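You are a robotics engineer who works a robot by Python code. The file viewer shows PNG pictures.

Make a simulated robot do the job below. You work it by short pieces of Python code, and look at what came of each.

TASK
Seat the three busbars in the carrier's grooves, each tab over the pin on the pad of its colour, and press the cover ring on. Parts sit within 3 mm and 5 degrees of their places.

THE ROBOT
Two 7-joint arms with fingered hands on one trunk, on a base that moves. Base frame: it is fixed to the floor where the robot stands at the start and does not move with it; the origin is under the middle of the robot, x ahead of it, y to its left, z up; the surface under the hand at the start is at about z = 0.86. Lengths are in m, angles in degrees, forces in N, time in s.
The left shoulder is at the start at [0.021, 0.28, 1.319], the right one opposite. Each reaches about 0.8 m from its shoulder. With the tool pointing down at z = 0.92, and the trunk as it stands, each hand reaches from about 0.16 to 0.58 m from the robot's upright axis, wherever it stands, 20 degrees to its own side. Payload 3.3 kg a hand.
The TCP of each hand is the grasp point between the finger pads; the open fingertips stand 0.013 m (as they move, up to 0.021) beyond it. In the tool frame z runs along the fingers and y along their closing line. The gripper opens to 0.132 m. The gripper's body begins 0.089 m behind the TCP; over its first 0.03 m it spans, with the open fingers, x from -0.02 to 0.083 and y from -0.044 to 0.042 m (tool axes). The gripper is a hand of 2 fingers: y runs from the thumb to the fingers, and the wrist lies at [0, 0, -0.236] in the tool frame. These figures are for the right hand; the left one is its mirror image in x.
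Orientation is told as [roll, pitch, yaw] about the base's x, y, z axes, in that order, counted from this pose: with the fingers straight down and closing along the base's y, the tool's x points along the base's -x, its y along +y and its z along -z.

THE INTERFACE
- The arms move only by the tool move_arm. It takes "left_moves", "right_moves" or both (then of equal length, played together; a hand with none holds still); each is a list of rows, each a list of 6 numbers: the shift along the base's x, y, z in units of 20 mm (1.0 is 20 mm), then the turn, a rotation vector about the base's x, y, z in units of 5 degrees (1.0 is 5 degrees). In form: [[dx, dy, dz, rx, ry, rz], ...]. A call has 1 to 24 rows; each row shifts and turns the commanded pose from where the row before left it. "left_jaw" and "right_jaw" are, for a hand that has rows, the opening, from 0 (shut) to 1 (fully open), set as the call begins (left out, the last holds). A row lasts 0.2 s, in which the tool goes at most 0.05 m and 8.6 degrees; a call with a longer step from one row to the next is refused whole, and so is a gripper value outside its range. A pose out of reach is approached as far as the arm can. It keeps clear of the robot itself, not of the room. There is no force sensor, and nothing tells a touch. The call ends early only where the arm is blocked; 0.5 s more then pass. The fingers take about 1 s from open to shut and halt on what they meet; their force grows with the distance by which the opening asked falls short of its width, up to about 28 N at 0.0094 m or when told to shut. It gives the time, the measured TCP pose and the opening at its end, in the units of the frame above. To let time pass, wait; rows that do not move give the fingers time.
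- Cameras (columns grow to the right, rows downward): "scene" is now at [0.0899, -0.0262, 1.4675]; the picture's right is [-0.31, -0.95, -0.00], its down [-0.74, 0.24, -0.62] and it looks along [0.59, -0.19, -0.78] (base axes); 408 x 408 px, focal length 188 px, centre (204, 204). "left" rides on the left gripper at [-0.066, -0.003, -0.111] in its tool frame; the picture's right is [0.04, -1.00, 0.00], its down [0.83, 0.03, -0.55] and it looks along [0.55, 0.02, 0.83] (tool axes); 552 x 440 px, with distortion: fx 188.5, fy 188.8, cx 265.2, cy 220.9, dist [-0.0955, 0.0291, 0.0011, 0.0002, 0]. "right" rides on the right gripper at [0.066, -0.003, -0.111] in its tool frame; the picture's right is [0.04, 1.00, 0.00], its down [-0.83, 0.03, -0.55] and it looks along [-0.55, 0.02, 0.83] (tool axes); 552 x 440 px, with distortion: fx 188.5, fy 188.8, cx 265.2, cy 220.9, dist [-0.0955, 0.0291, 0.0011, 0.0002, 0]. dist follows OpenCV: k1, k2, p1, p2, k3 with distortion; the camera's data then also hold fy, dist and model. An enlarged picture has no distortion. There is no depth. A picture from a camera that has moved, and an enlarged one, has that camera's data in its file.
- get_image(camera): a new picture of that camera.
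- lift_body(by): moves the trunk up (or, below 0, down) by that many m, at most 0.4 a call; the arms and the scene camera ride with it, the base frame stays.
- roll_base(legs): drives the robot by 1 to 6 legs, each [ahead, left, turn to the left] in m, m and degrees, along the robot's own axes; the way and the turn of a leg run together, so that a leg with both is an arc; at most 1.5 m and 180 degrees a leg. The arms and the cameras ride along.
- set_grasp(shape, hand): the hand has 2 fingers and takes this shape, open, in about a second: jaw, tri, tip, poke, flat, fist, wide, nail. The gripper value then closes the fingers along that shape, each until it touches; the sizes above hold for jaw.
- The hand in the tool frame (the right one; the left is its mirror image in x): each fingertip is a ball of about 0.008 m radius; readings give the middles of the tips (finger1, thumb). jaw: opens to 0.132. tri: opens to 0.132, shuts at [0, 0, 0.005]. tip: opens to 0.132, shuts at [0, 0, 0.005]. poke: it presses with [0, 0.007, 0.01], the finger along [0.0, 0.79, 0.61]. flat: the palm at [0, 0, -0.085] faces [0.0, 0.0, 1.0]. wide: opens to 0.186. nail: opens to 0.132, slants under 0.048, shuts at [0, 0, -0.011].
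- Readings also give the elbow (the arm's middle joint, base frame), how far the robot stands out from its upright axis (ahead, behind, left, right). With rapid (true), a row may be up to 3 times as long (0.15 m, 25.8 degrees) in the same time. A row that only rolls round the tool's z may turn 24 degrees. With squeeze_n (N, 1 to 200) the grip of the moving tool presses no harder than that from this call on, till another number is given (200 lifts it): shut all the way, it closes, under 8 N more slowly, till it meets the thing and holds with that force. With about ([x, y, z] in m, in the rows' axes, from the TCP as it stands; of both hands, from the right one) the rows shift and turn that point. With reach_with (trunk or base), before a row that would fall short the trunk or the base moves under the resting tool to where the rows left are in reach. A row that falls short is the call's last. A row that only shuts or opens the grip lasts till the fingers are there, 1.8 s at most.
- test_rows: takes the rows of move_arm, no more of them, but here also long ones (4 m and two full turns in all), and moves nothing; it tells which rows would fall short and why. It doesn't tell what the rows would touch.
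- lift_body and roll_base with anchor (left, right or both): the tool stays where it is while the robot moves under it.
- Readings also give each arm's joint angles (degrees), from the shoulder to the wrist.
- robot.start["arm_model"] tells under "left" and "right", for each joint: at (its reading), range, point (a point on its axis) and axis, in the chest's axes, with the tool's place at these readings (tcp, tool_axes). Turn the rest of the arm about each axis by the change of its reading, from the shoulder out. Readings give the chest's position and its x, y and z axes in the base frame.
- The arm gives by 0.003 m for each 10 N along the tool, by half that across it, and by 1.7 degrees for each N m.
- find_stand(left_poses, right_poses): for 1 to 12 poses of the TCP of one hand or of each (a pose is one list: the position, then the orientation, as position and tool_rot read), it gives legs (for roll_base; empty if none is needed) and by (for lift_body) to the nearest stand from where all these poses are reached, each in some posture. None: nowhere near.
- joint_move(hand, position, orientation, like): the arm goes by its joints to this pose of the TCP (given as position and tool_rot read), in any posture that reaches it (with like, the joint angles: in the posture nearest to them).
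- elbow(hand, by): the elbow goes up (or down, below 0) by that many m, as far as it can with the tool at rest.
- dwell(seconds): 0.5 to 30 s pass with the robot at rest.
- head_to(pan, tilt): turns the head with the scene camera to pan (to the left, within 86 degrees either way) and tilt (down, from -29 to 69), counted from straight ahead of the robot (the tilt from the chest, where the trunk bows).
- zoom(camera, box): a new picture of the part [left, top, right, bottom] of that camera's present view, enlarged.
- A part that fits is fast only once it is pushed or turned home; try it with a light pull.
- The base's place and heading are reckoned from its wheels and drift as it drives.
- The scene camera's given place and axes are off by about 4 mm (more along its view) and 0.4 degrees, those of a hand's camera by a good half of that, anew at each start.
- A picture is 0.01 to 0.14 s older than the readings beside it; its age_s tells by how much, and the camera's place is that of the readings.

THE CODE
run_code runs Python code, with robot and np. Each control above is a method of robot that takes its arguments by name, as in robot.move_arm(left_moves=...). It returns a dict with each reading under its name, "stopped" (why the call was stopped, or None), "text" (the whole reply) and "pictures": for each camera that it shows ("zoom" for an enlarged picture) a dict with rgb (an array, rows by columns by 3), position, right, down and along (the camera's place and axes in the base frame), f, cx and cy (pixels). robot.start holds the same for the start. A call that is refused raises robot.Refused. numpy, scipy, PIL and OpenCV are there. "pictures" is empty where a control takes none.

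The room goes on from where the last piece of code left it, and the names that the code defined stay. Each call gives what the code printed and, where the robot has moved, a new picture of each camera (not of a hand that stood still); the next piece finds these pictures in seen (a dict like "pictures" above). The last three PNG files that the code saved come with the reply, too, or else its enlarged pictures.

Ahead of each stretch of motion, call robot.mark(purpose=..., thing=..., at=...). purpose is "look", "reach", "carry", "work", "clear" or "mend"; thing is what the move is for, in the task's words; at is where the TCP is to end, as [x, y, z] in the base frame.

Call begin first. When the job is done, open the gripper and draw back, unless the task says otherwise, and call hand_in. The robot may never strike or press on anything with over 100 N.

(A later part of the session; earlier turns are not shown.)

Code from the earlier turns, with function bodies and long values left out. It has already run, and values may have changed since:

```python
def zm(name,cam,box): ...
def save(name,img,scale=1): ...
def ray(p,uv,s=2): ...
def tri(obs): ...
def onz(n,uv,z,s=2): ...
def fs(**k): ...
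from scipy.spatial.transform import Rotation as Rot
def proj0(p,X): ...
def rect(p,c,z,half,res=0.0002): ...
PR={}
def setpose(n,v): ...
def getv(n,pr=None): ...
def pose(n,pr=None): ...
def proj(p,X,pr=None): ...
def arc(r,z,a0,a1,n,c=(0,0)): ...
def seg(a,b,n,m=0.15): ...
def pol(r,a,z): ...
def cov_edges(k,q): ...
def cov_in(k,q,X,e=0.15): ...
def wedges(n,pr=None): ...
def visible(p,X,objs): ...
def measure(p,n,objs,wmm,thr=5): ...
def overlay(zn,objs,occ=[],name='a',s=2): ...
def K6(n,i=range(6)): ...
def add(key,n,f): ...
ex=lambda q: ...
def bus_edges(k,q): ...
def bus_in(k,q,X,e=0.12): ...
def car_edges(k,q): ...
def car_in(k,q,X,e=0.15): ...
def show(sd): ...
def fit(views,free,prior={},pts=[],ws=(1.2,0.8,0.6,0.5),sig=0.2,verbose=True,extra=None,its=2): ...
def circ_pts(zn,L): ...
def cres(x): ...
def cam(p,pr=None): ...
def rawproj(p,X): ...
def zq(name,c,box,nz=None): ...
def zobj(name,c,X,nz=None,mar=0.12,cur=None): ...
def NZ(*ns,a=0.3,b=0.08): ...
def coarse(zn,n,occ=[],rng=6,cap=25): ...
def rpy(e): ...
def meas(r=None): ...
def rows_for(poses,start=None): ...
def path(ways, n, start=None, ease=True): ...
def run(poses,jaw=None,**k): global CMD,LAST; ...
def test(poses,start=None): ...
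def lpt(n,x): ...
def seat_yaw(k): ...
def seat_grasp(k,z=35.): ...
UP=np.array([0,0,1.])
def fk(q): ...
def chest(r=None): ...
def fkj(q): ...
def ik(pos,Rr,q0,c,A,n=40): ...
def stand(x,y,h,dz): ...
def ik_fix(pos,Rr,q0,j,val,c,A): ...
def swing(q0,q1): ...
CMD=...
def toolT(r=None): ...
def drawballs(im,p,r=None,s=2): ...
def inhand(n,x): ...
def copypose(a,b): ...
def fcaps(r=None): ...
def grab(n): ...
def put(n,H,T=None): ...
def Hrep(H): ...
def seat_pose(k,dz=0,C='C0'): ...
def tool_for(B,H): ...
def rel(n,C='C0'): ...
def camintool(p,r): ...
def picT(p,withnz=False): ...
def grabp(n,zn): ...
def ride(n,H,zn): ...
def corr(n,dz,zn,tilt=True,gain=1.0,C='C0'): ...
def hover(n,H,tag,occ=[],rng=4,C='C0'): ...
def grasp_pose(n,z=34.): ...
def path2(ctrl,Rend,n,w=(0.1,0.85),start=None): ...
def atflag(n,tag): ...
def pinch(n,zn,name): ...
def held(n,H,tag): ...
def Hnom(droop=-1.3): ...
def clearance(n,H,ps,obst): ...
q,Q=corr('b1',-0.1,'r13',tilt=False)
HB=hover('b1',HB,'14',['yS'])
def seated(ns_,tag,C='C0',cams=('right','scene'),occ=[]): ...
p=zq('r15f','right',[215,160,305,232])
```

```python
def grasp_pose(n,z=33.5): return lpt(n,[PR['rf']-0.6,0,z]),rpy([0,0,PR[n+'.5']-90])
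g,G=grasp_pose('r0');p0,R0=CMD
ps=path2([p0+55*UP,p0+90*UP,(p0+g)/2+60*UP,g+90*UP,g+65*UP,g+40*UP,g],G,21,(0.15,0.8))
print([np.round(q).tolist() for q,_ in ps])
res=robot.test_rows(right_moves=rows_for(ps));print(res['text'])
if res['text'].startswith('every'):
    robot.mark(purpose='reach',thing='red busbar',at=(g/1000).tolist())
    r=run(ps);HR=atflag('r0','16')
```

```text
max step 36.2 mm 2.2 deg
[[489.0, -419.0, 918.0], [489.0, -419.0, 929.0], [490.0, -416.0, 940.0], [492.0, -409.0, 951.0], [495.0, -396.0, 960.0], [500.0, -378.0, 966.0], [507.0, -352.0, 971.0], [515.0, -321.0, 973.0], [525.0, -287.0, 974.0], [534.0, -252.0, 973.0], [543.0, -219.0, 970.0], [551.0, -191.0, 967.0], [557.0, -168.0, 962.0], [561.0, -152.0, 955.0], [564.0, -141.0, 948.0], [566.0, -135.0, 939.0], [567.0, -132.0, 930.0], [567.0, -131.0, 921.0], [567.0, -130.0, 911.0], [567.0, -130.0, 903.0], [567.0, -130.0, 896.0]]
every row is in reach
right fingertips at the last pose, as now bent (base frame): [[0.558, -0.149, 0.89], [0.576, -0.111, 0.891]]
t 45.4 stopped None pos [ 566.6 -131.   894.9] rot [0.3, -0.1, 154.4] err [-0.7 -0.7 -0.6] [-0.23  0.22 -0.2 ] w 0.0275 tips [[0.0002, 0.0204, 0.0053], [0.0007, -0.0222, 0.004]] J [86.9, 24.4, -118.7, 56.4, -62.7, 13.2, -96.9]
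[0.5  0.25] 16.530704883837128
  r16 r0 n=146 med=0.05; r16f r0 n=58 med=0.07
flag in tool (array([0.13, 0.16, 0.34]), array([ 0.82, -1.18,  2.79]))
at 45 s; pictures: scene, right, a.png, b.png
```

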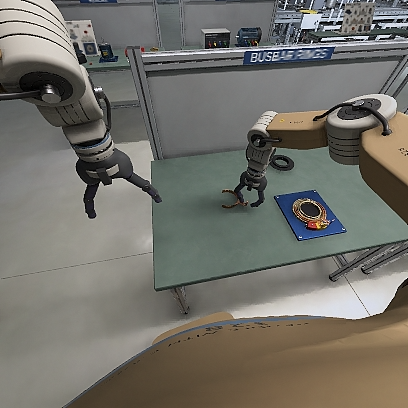

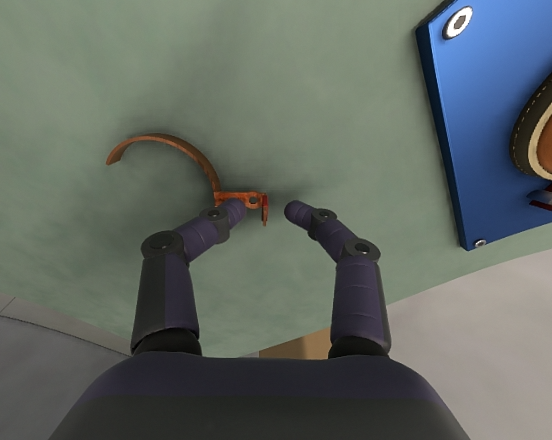

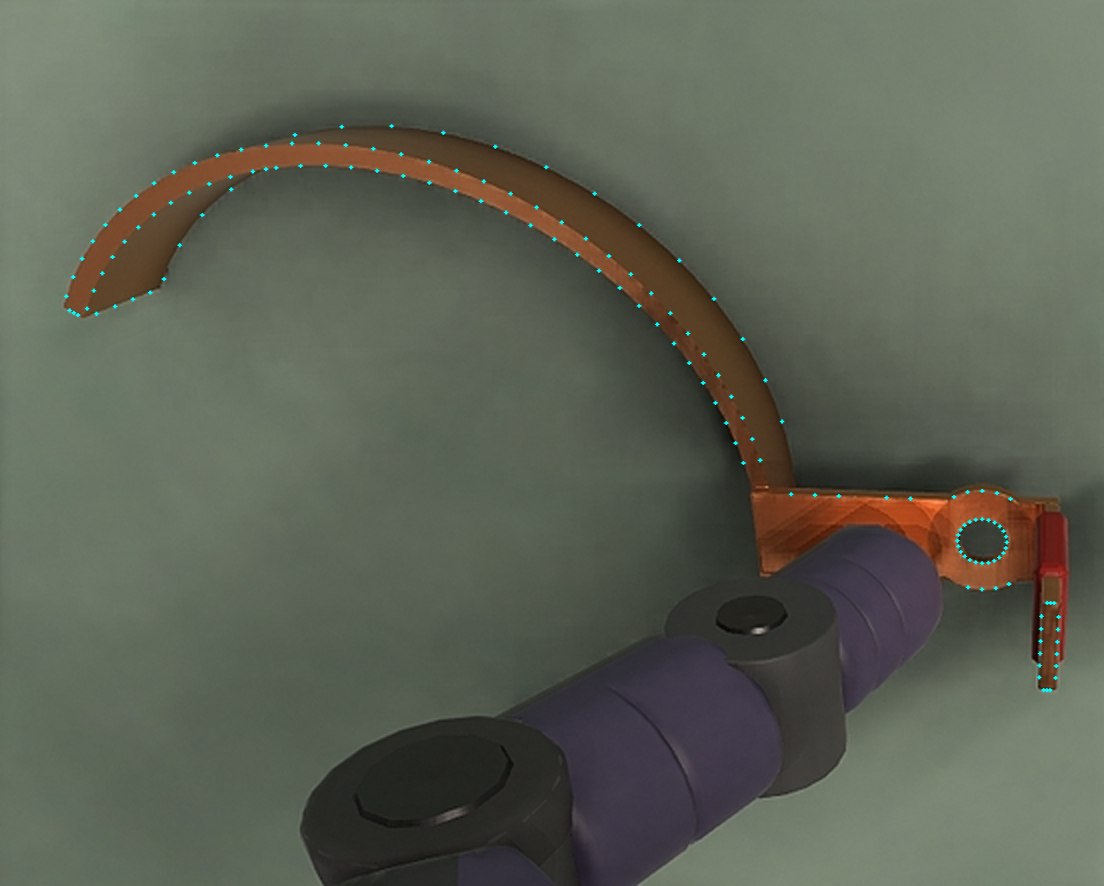

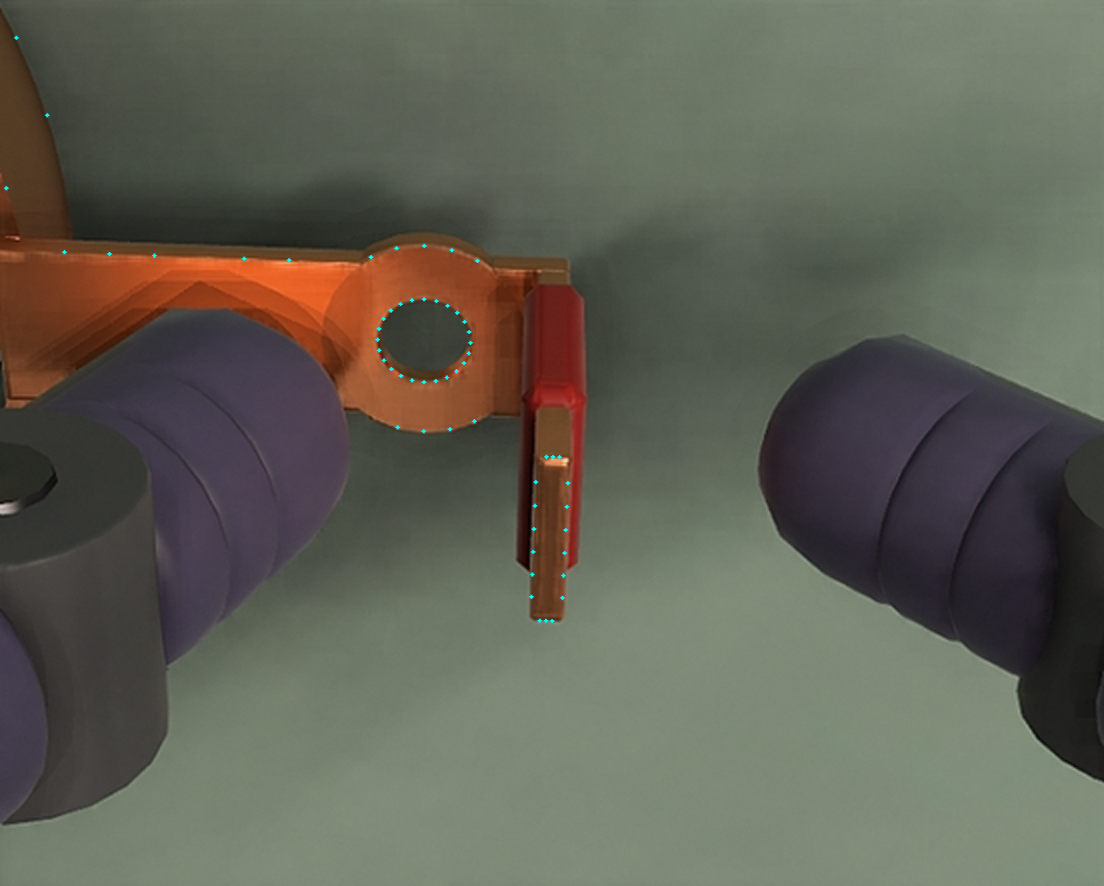

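```python
run([(CMD[0],CMD[1])],jaw=0)
s_,S_=seat_grasp('r');robot.mark(purpose='carry',thing='red busbar',at=(s_/1000).tolist())
run(path([(CMD[0]+50*UP,CMD[1])],6))
HR=held('r1',Hnom(-1.0),'17')
```

```text
t 47.1 stopped None pos [ 566.7 -131.   894.7] rot [0.3, -0.1, 154.4] err [-0.6 -0.7 -0.8] [-0.23  0.22 -0.2 ] w 0.0006 tips [[0.0001, 0.0057, 0.0053], [0.0, -0.0064, 0.003]] J [86.9, 24.4, -118.7, 56.3, -62.7, 13.3, -96.9]
t 48.7 stopped None pos [ 567.2 -130.2  945.8] rot [0.3, 0.0, 154.3] err [-0.1  0.1  0.3] [-0.27  0.13 -0.3 ] w 0.0006 tips [[0.0001, 0.0057, 0.0053], [0.0, -0.0064, 0.003]] J [93.6, 27.1, -116.7, 62.9, -68.6, 13.6, -95.2]
[-2.  0.] 4.7100823680458905
  r17 r1 n=125 med=0.05; r17f r1 n=30 med=0.06
(array([-0.5 ,  0.3 ,  0.12]), array([ 0.4 , -0.99,  2.17]))
at 49 s; pictures: scene, right, a.png, b.png
```

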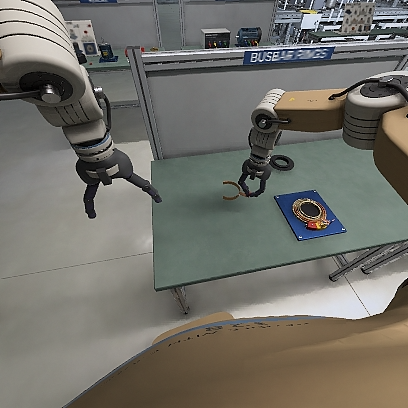

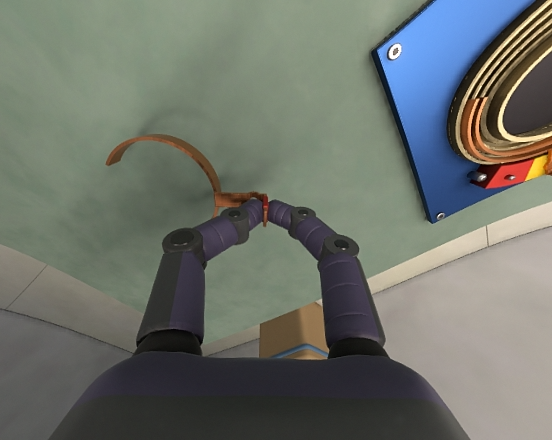

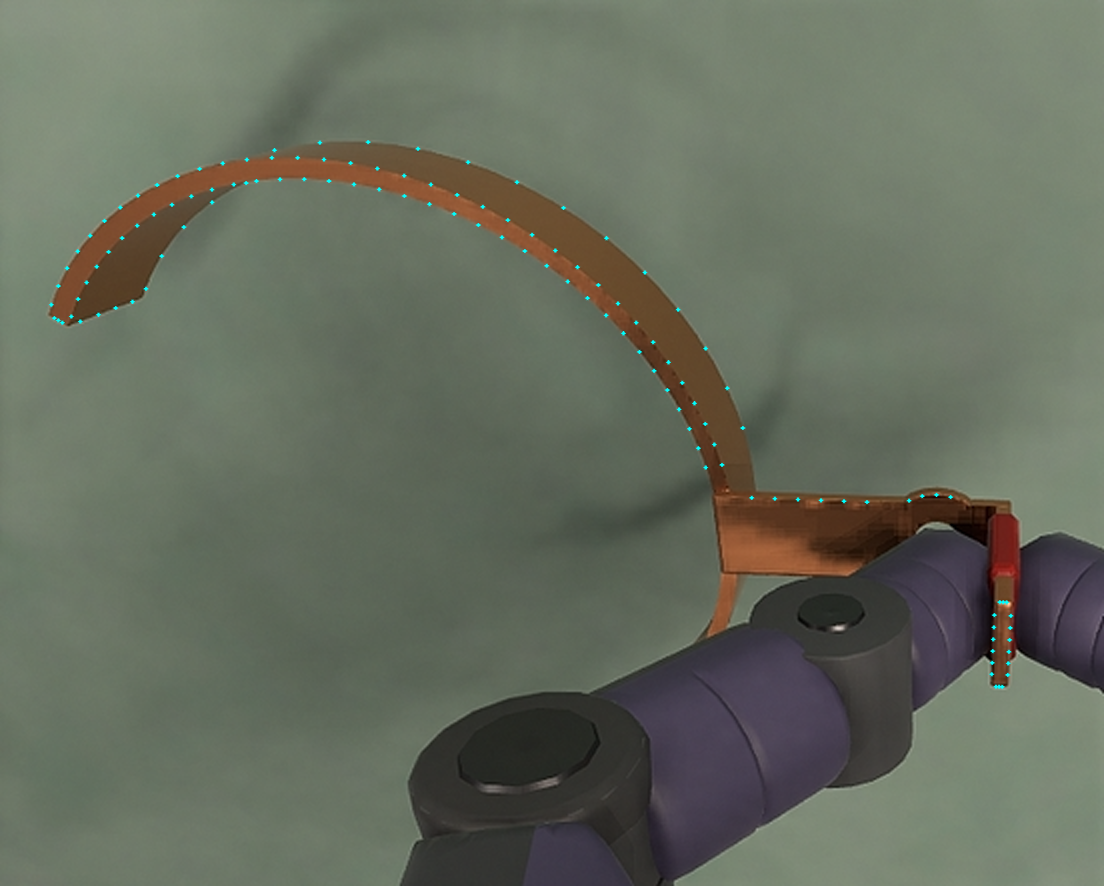

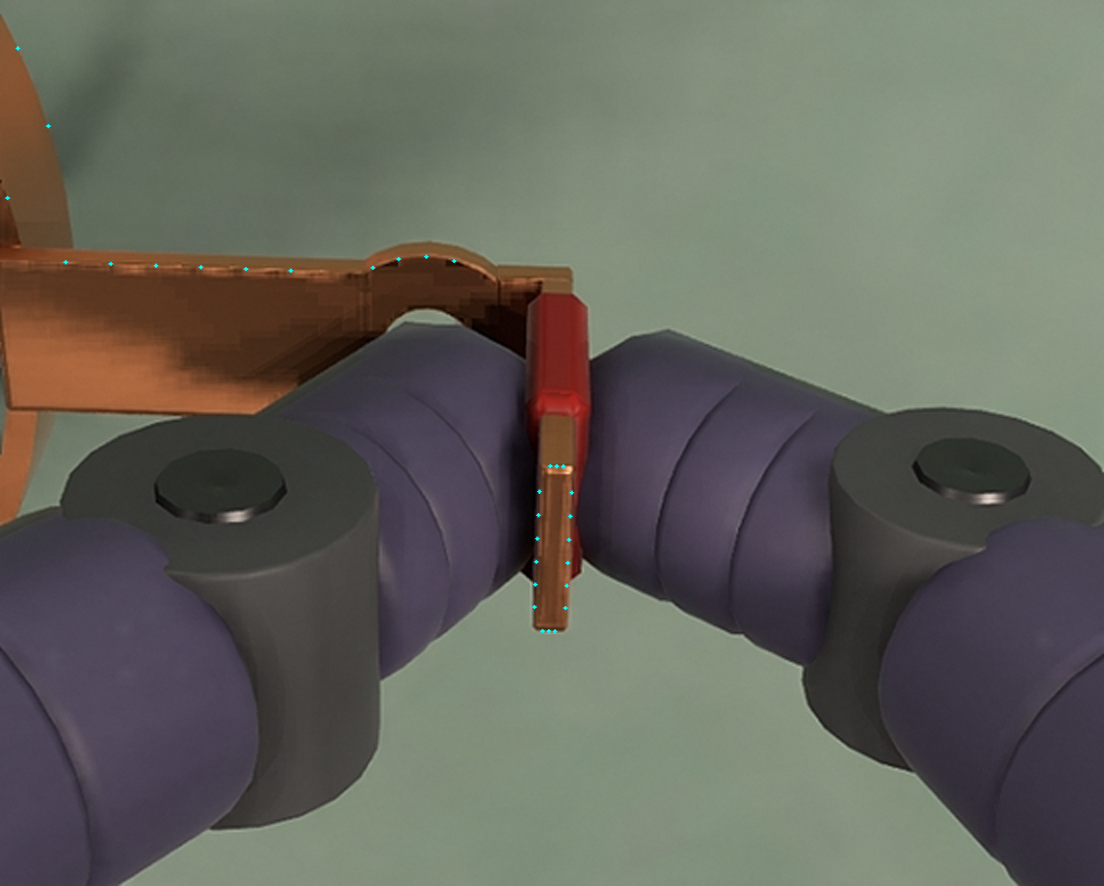

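```python
hp,hR=tool_for(seat_pose('r',18.5),HR);hp=hp+[1.2,1.2,0];p0,R0=CMD;print(hp,hR.as_euler('xyz',degrees=True))
ps=path2([p0+[-10,-30,15],(p0+hp)/2+30*UP,hp+50*UP,hp+42*UP,hp+28*UP,hp],hR,18,(0.0,0.75))
cl=clearance('r1',HR,ps,['yS','bS','C0']);print(cl)
res=robot.test_rows(right_moves=rows_for(ps));print(res['text'])
if res['text'].startswith('every') and min(cl[:-3])>8:
    r=run(ps)
    HR=hover('r1',HR,'18',['yS','bS'])
```

```text
[ 469.96076865 -352.72138914  926.00228561] [ 0.30147357  0.49826949 79.38857485]
max step 29.4 mm 6.7 deg
[183.4, 173.3, 159.1, 141.1, 120.7, 95.9, 66.8, 48.3, 44.4, 43.0, 40.6, 37.0, 32.2, 26.9, 21.1, 15.2, 9.9, 6.1]
every row is in reach
right fingertips at the last pose, as now bent (base frame): [[0.464, -0.352, 0.921], [0.477, -0.354, 0.923]]
t 52.9 stopped None pos [ 469.4 -353.9  927.4] rot [0.2, 0.7, 79.6] err [-0.6 -1.2  1.4] [-0.22 -0.06  0.21] w 0.0006 tips [[0.0001, 0.0057, 0.0053], [0.0, -0.0064, 0.003]] J [90.6, 73.2, -112.5, 98.0, -68.6, -3.4, -34.0]
r18 shift [-0.7  0. ] 23.2; s18 shift [-0.5 -0.2] 23.7;   r18 r1 n=126 med=0.04; r18f r1 n=39 med=0.05
  r18 r1 n=126 med=0.04; r18 C0 n=202 med=0.03; r18f r1 n=39 med=0.05; r18f C0 n=35 med=0.05; s18 r1 n=121 med=0.03; s18 C0 n=106 med=0.05
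 vs seat: centre [ 2.05  0.55 19.01] rot [-0.08 -0.23  0.36] hole [ 1.99  1.03 19.31]
 radial err [-0.67  0.78  1.86  2.09  1.38  0.04 -1.35] height [19.1 19.2 19.2 19.1 19.  18.9 18.8]
 in hand (array([-0.82,  0.09,  0.21]), array([ 0.69, -0.95,  1.92])) tool [-3.2  -1.67  0.6 ]
at 53 s; pictures: scene, right, a.png, b.png, c.png
```

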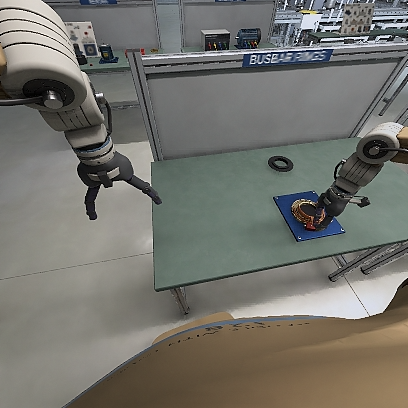

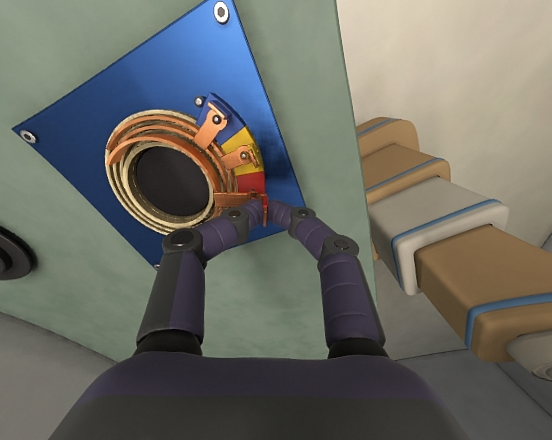

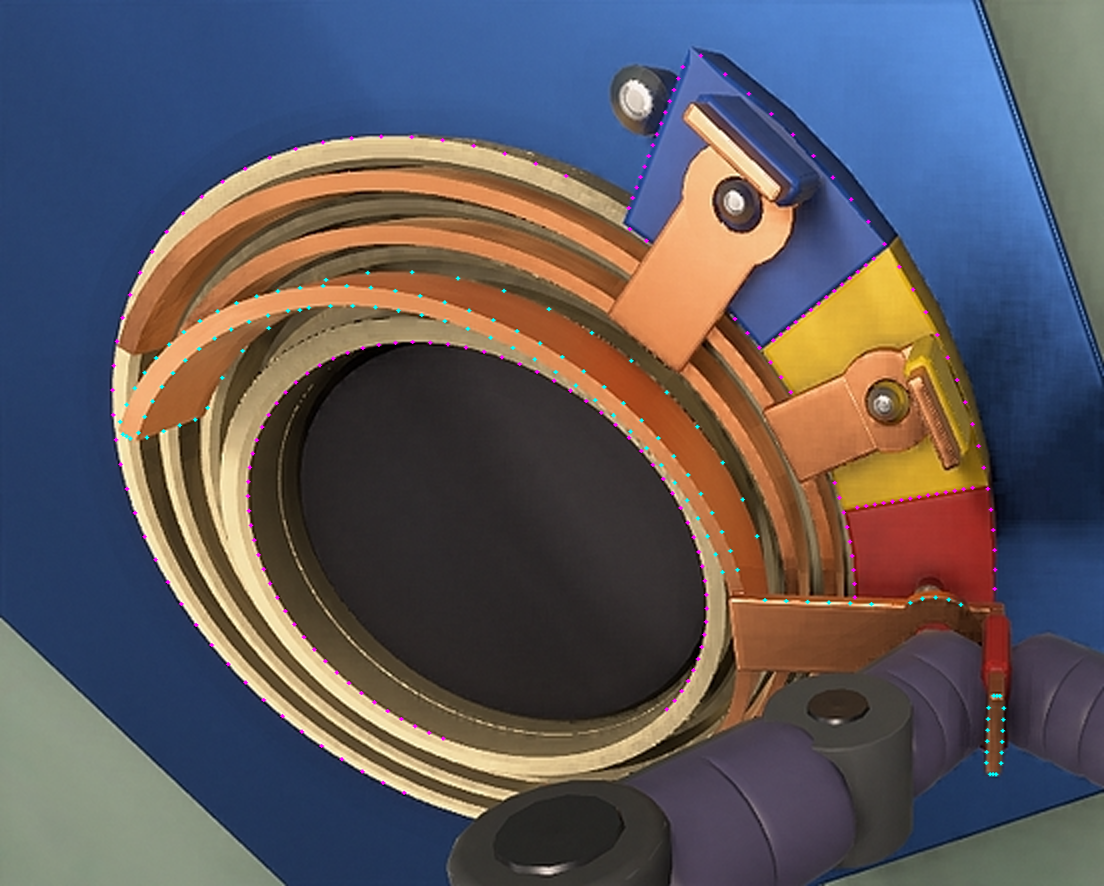

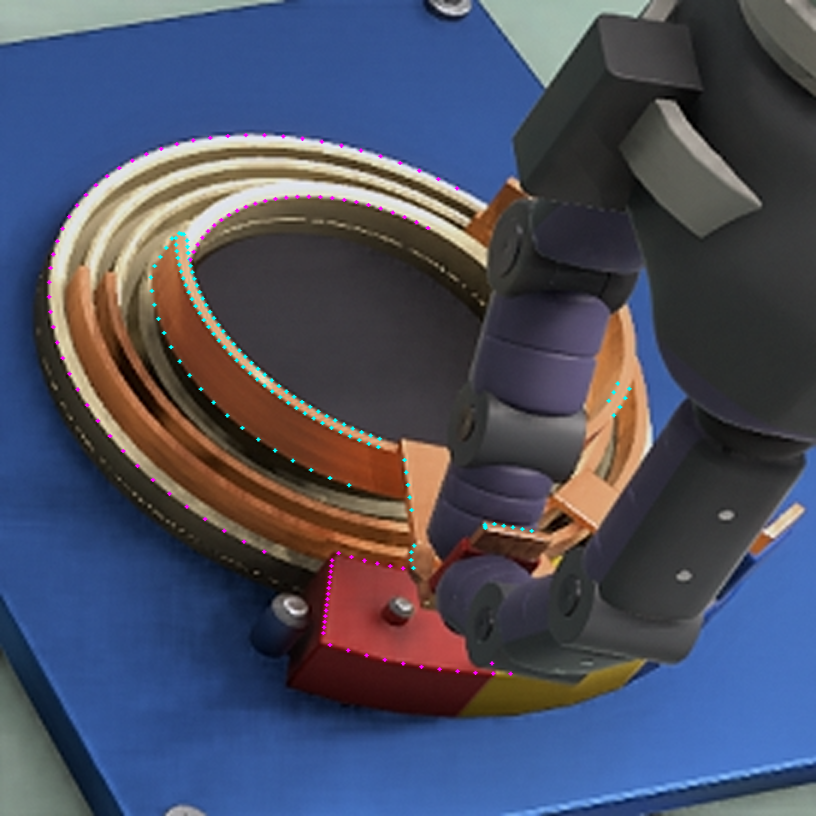

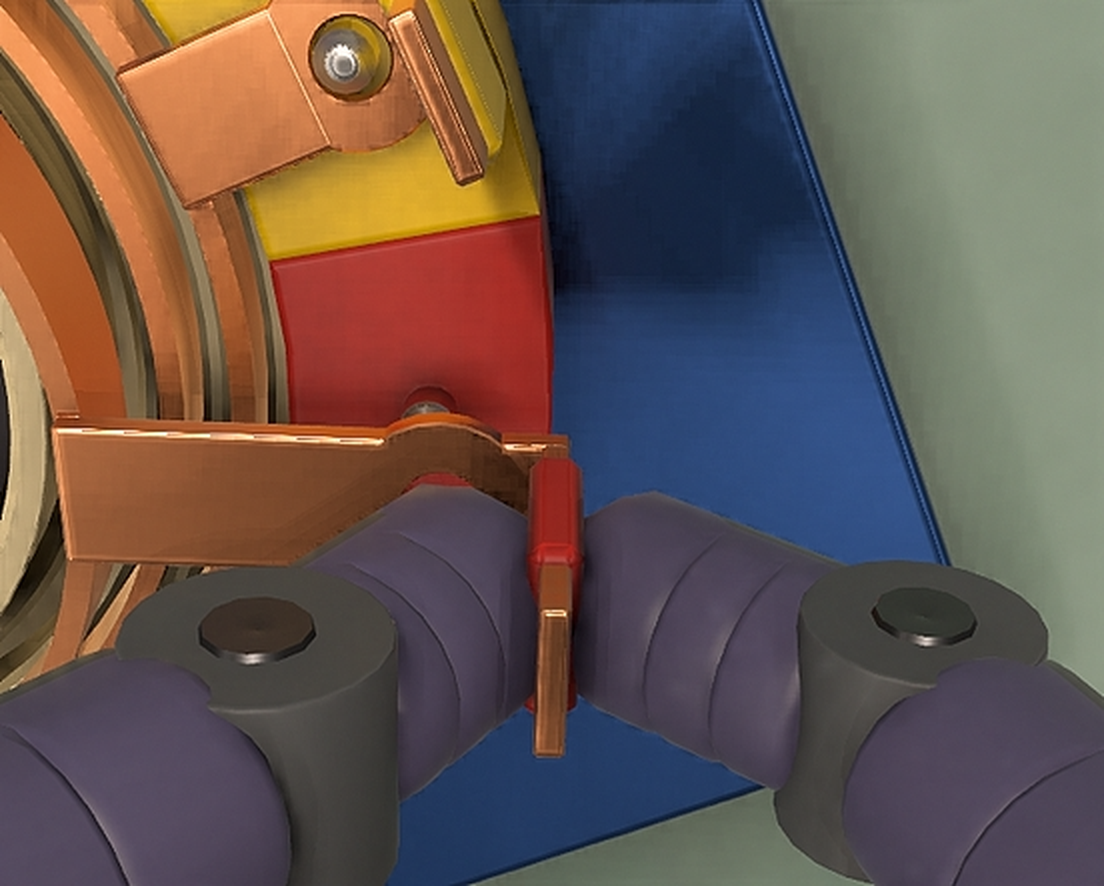

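```python
q,Q=corr('r1',9.5,'r18')
r=run([(q+8*UP,Q)]+path([(q,Q)],4,start=(q+8*UP,Q)))
HR=hover('r1',HR,'19',['yS','bS'])
```

```text
correction [ 2.1   0.75 -9.85] [-0.12 -0.21 -0.36]
t 54.2 stopped None pos [ 471.  -352.7  916. ] rot [-0.2, 0.6, 79.1] err [-1.1 -0.7 -0.2] [-0.07 -0.26  0.08] w 0.0006 tips [[0.0001, 0.0057, 0.0053], [0.0, -0.0064, 0.003]] J [88.7, 72.4, -112.7, 97.0, -66.3, -3.9, -33.7]
r19 shift [-1.2  0.5] 22.9; s19 shift [ 0.  -0.2] 22.9;   r19 r1 n=125 med=0.04; r19f r1 n=38 med=0.06
  r19 r1 n=124 med=0.04; r19 C0 n=196 med=0.03; r19f r1 n=38 med=0.07; r19f C0 n=34 med=0.05; s19 r1 n=115 med=0.06; s19 C0 n=123 med=0.05
 vs seat: centre [ 0.21 -0.83  9.22] rot [-0.28  0.21 -0.17] hole [ 0.26 -0.99  8.95]
 radial err [ 0.81  0.81  0.43 -0.15 -0.66 -0.86 -0.65] height [9.5 9.3 9.1 9.  9.  9.1 9.2]
 in hand (array([-0.86,  0.24,  0.2 ]), array([ 0.62, -0.97,  2.22])) tool [-3.38 -0.76  0.32]
at 54 s; pictures: scene, right, a.png, b.png, c.png
```

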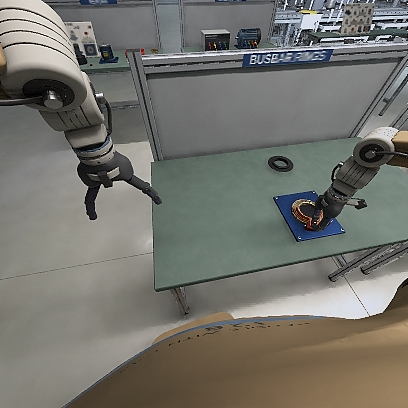

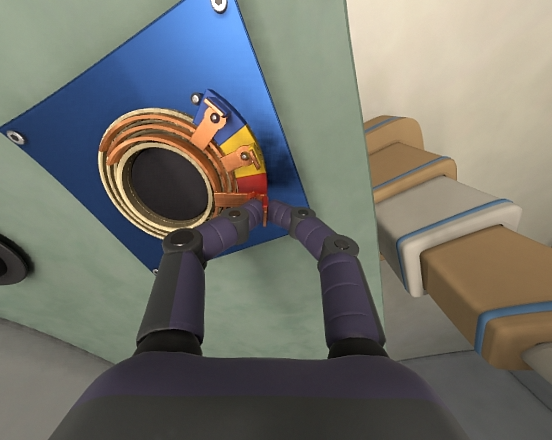

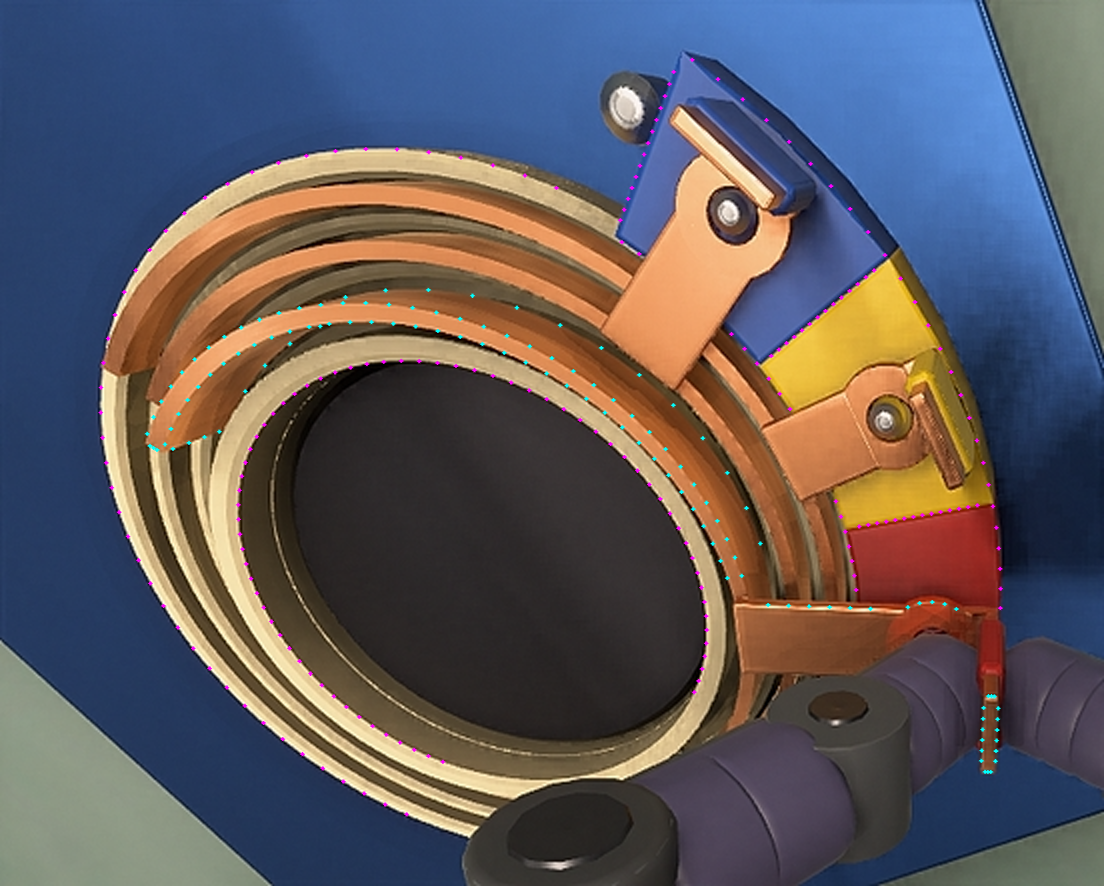

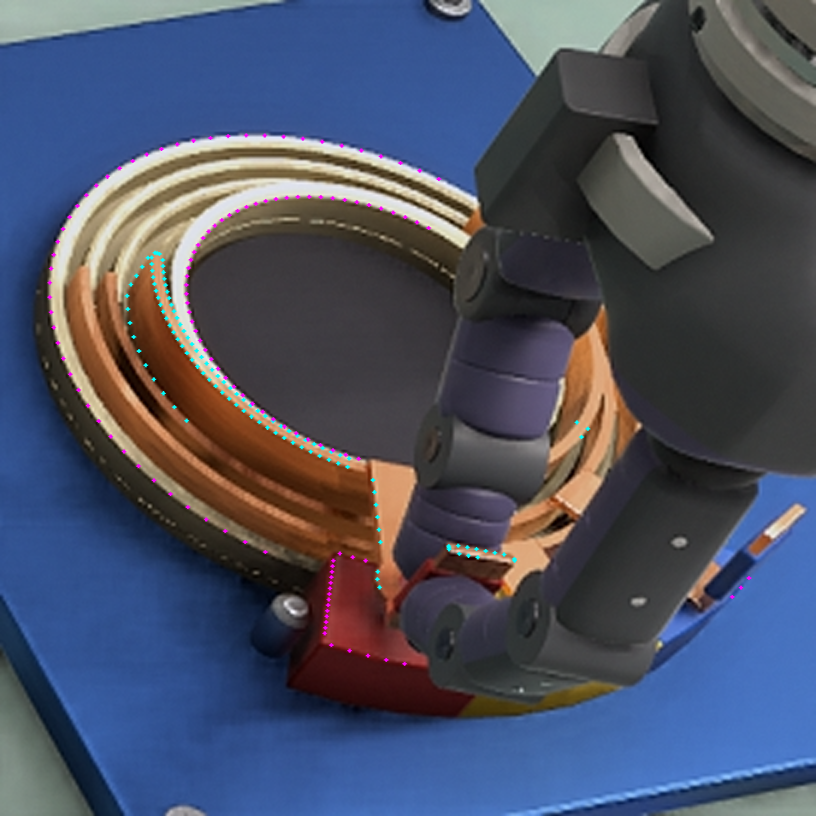

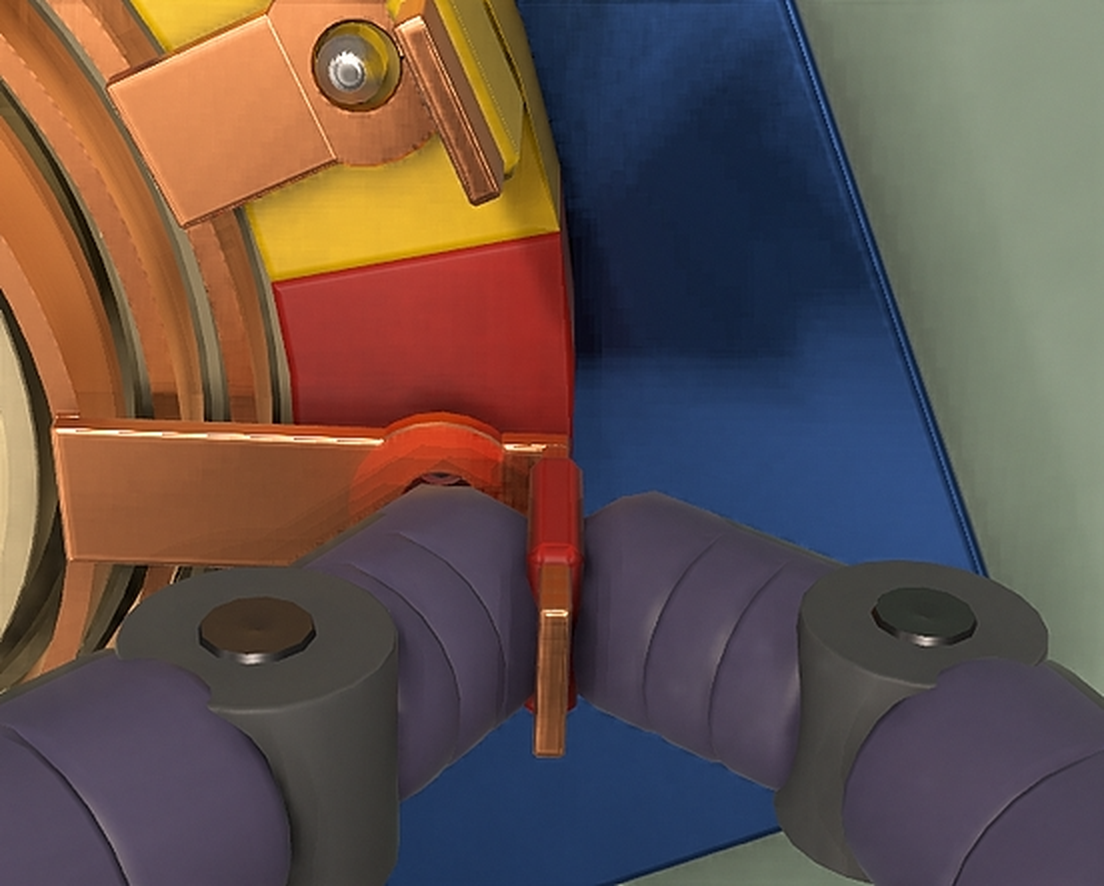

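```python
q,Q=corr('r1',0.0,'r19',tilt=False)
r=run([(q+8.7*UP,Q)]+path([(q,Q)],5,start=(q+8.7*UP,Q)))
HR=hover('r1',HR,'20',['yS','bS'])
```

```text
correction [ 0.01 -1.1  -9.22] [0.   0.   0.17]
t 55.8 stopped None pos [ 471.1 -352.9  907.6] rot [-0.1, 0.6, 79.1] err [-1.   0.2  0.7] [-0.05 -0.16 -0.09] w 0.0006 tips [[0.0001, 0.0057, 0.0053], [0.0, -0.0064, 0.003]] J [87.1, 71.7, -113.0, 95.5, -64.5, -3.9, -34.5]
r20 shift [-0.8  0.8] 23.2; s20 shift [-0.5 -0.5] 23.4;   r20 r1 n=110 med=0.04; r20f r1 n=32 med=0.07
  r20 r1 n=107 med=0.05; r20 C0 n=191 med=0.03; r20f r1 n=32 med=0.09; r20f C0 n=33 med=0.07; s20 r1 n=101 med=0.03; s20 C0 n=118 med=0.04
 vs seat: centre [-0.41 -0.08 -0.17] rot [-0.14  0.11 -0.17] hole [-0.38 -0.26 -0.31]
 radial err [ 0.11 -0.17 -0.37 -0.4  -0.24  0.03  0.29] height [-0.1 -0.1 -0.2 -0.3 -0.3 -0.3 -0.2]
 in hand (array([-0.71,  0.25,  0.21]), array([ 0.68, -0.97,  2.11])) tool [-2.85 -0.4   0.17]
at 56 s; pictures: scene, right, a.png, b.png, c.png
```

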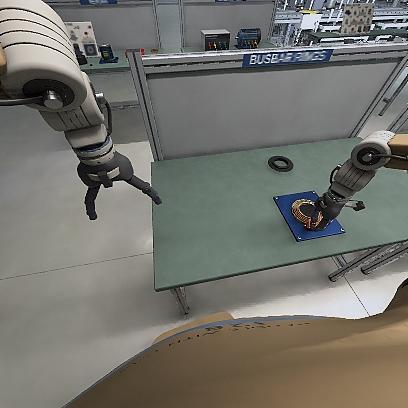

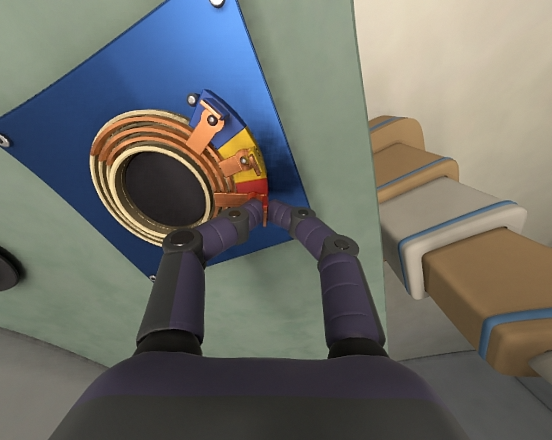

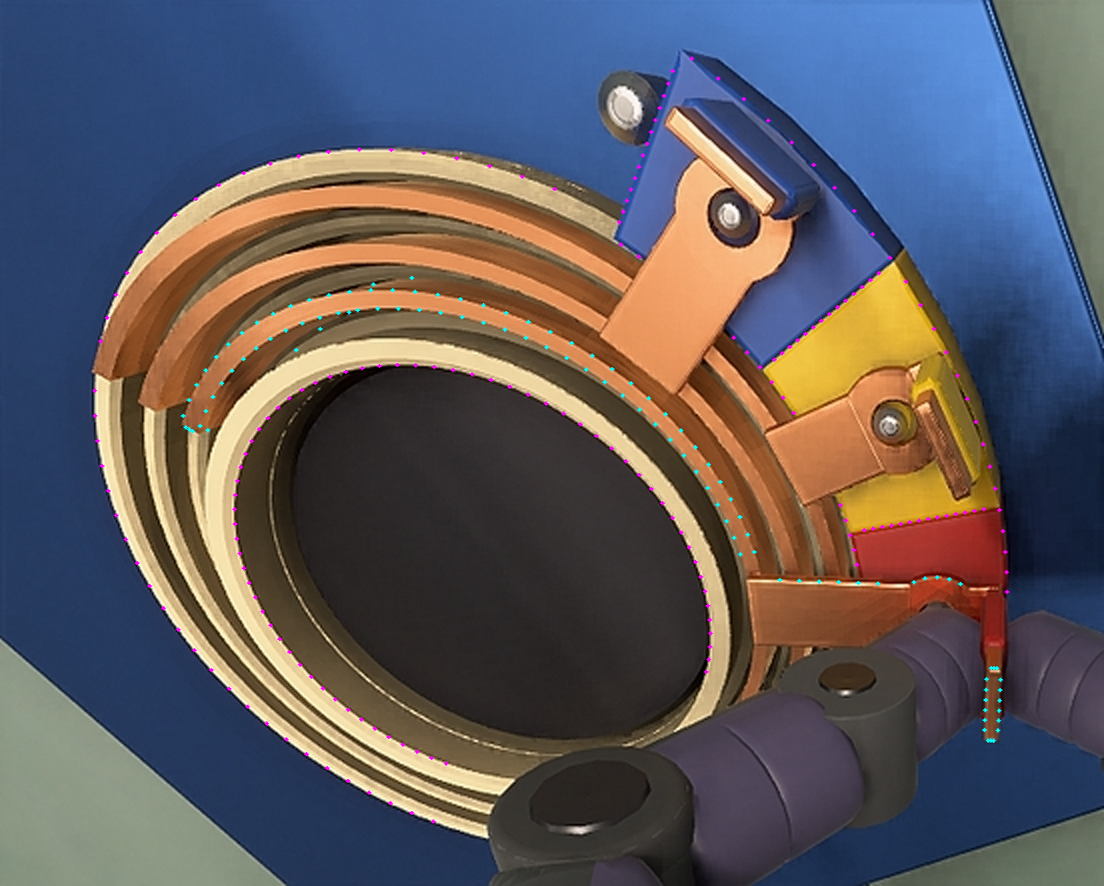

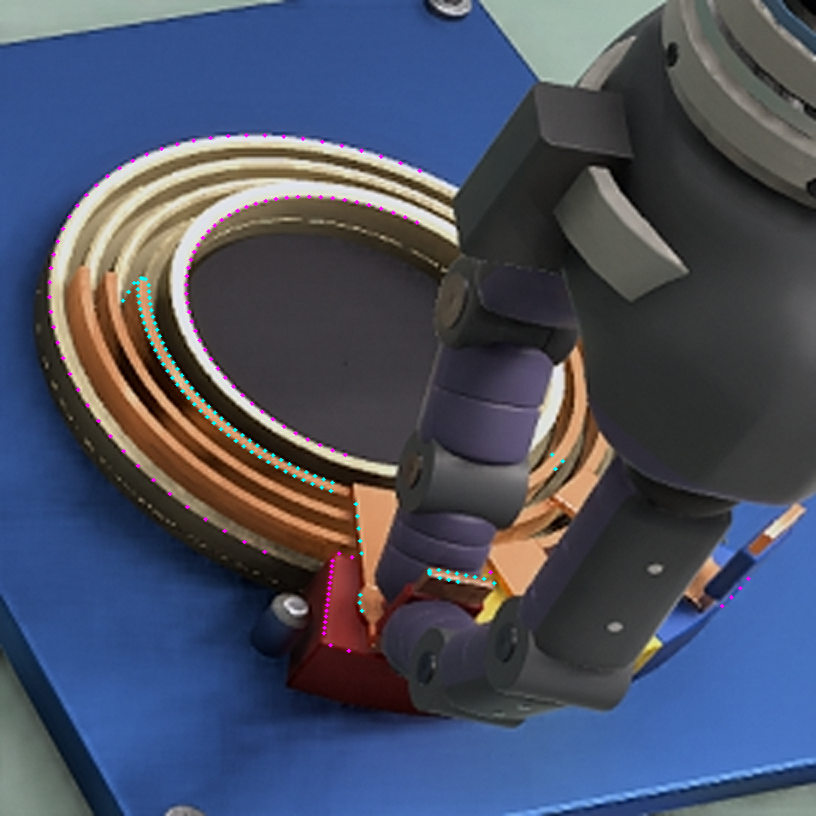

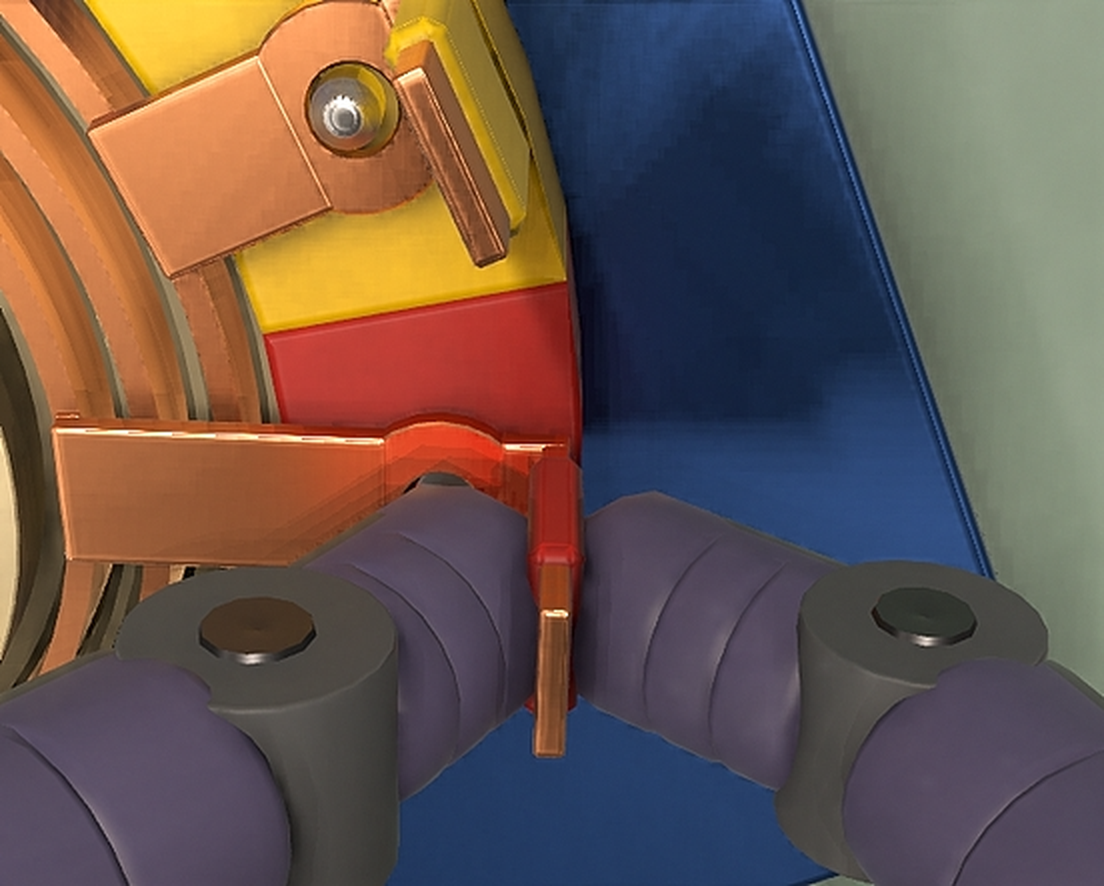

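```python
robot.mark(purpose='clear',thing='red busbar',at=((CMD[0]+50*UP)/1000).tolist())
r=run([(CMD[0],CMD[1])],jaw=0.2)
seated(['yS','bS','rS'],'21')
p=zq('r21c','right',[340,100,552,380]);save('c',p['rgb'],2)
```

```text
t 57.2 stopped None pos [ 471.1 -352.9  907.9] rot [-0.1, 0.6, 79.1] err [-1.   0.2  1. ] [-0.05 -0.16 -0.09] w 0.0274 tips [[-0.0004, 0.0212, 0.0056], [0.0001, -0.0201, 0.0034]] J [87.1, 71.8, -113.0, 95.6, -64.5, -4.0, -34.4]
  r21 yS n=142 med=0.05; r21 bS n=159 med=0.04; r21 rS n=130 med=0.06; r21 C0 n=190 med=0.03; s21 yS n=66 med=0.03; s21 bS n=76 med=0.02; s21 rS n=129 med=0.03; s21 C0 n=121 med=0.04
yS
 vs seat: centre [ 0.15 -0.06 -0.31] rot [-0.06 -0.06 -0.27] hole [ 0.14 -0.39 -0.23]
 radial err [-0.02  0.09  0.16  0.15  0.08 -0.04 -0.13] height [-0.3 -0.2 -0.2 -0.3 -0.3 -0.4 -0.4]
bS
 vs seat: centre [-0.51 -0.15 -0.26] rot [-0.06  0.03 -0.04] hole [-0.51 -0.19 -0.3 ]
 radial err [ 0.51  0.28 -0.07 -0.4  -0.54 -0.42 -0.11] height [-0.2 -0.2 -0.2 -0.3 -0.3 -0.3 -0.3]
rS
 vs seat: centre [-0.47 -0.08 -0.17] rot [-0.04  0.09 -0.11] hole [-0.45 -0.21 -0.28]
 radial err [ 0.12 -0.2  -0.43 -0.46 -0.27  0.05  0.34] height [-0.1 -0.2 -0.2 -0.2 -0.2 -0.2 -0.1]
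at 57 s; pictures: scene, right, a.png, b.png, c.png
```

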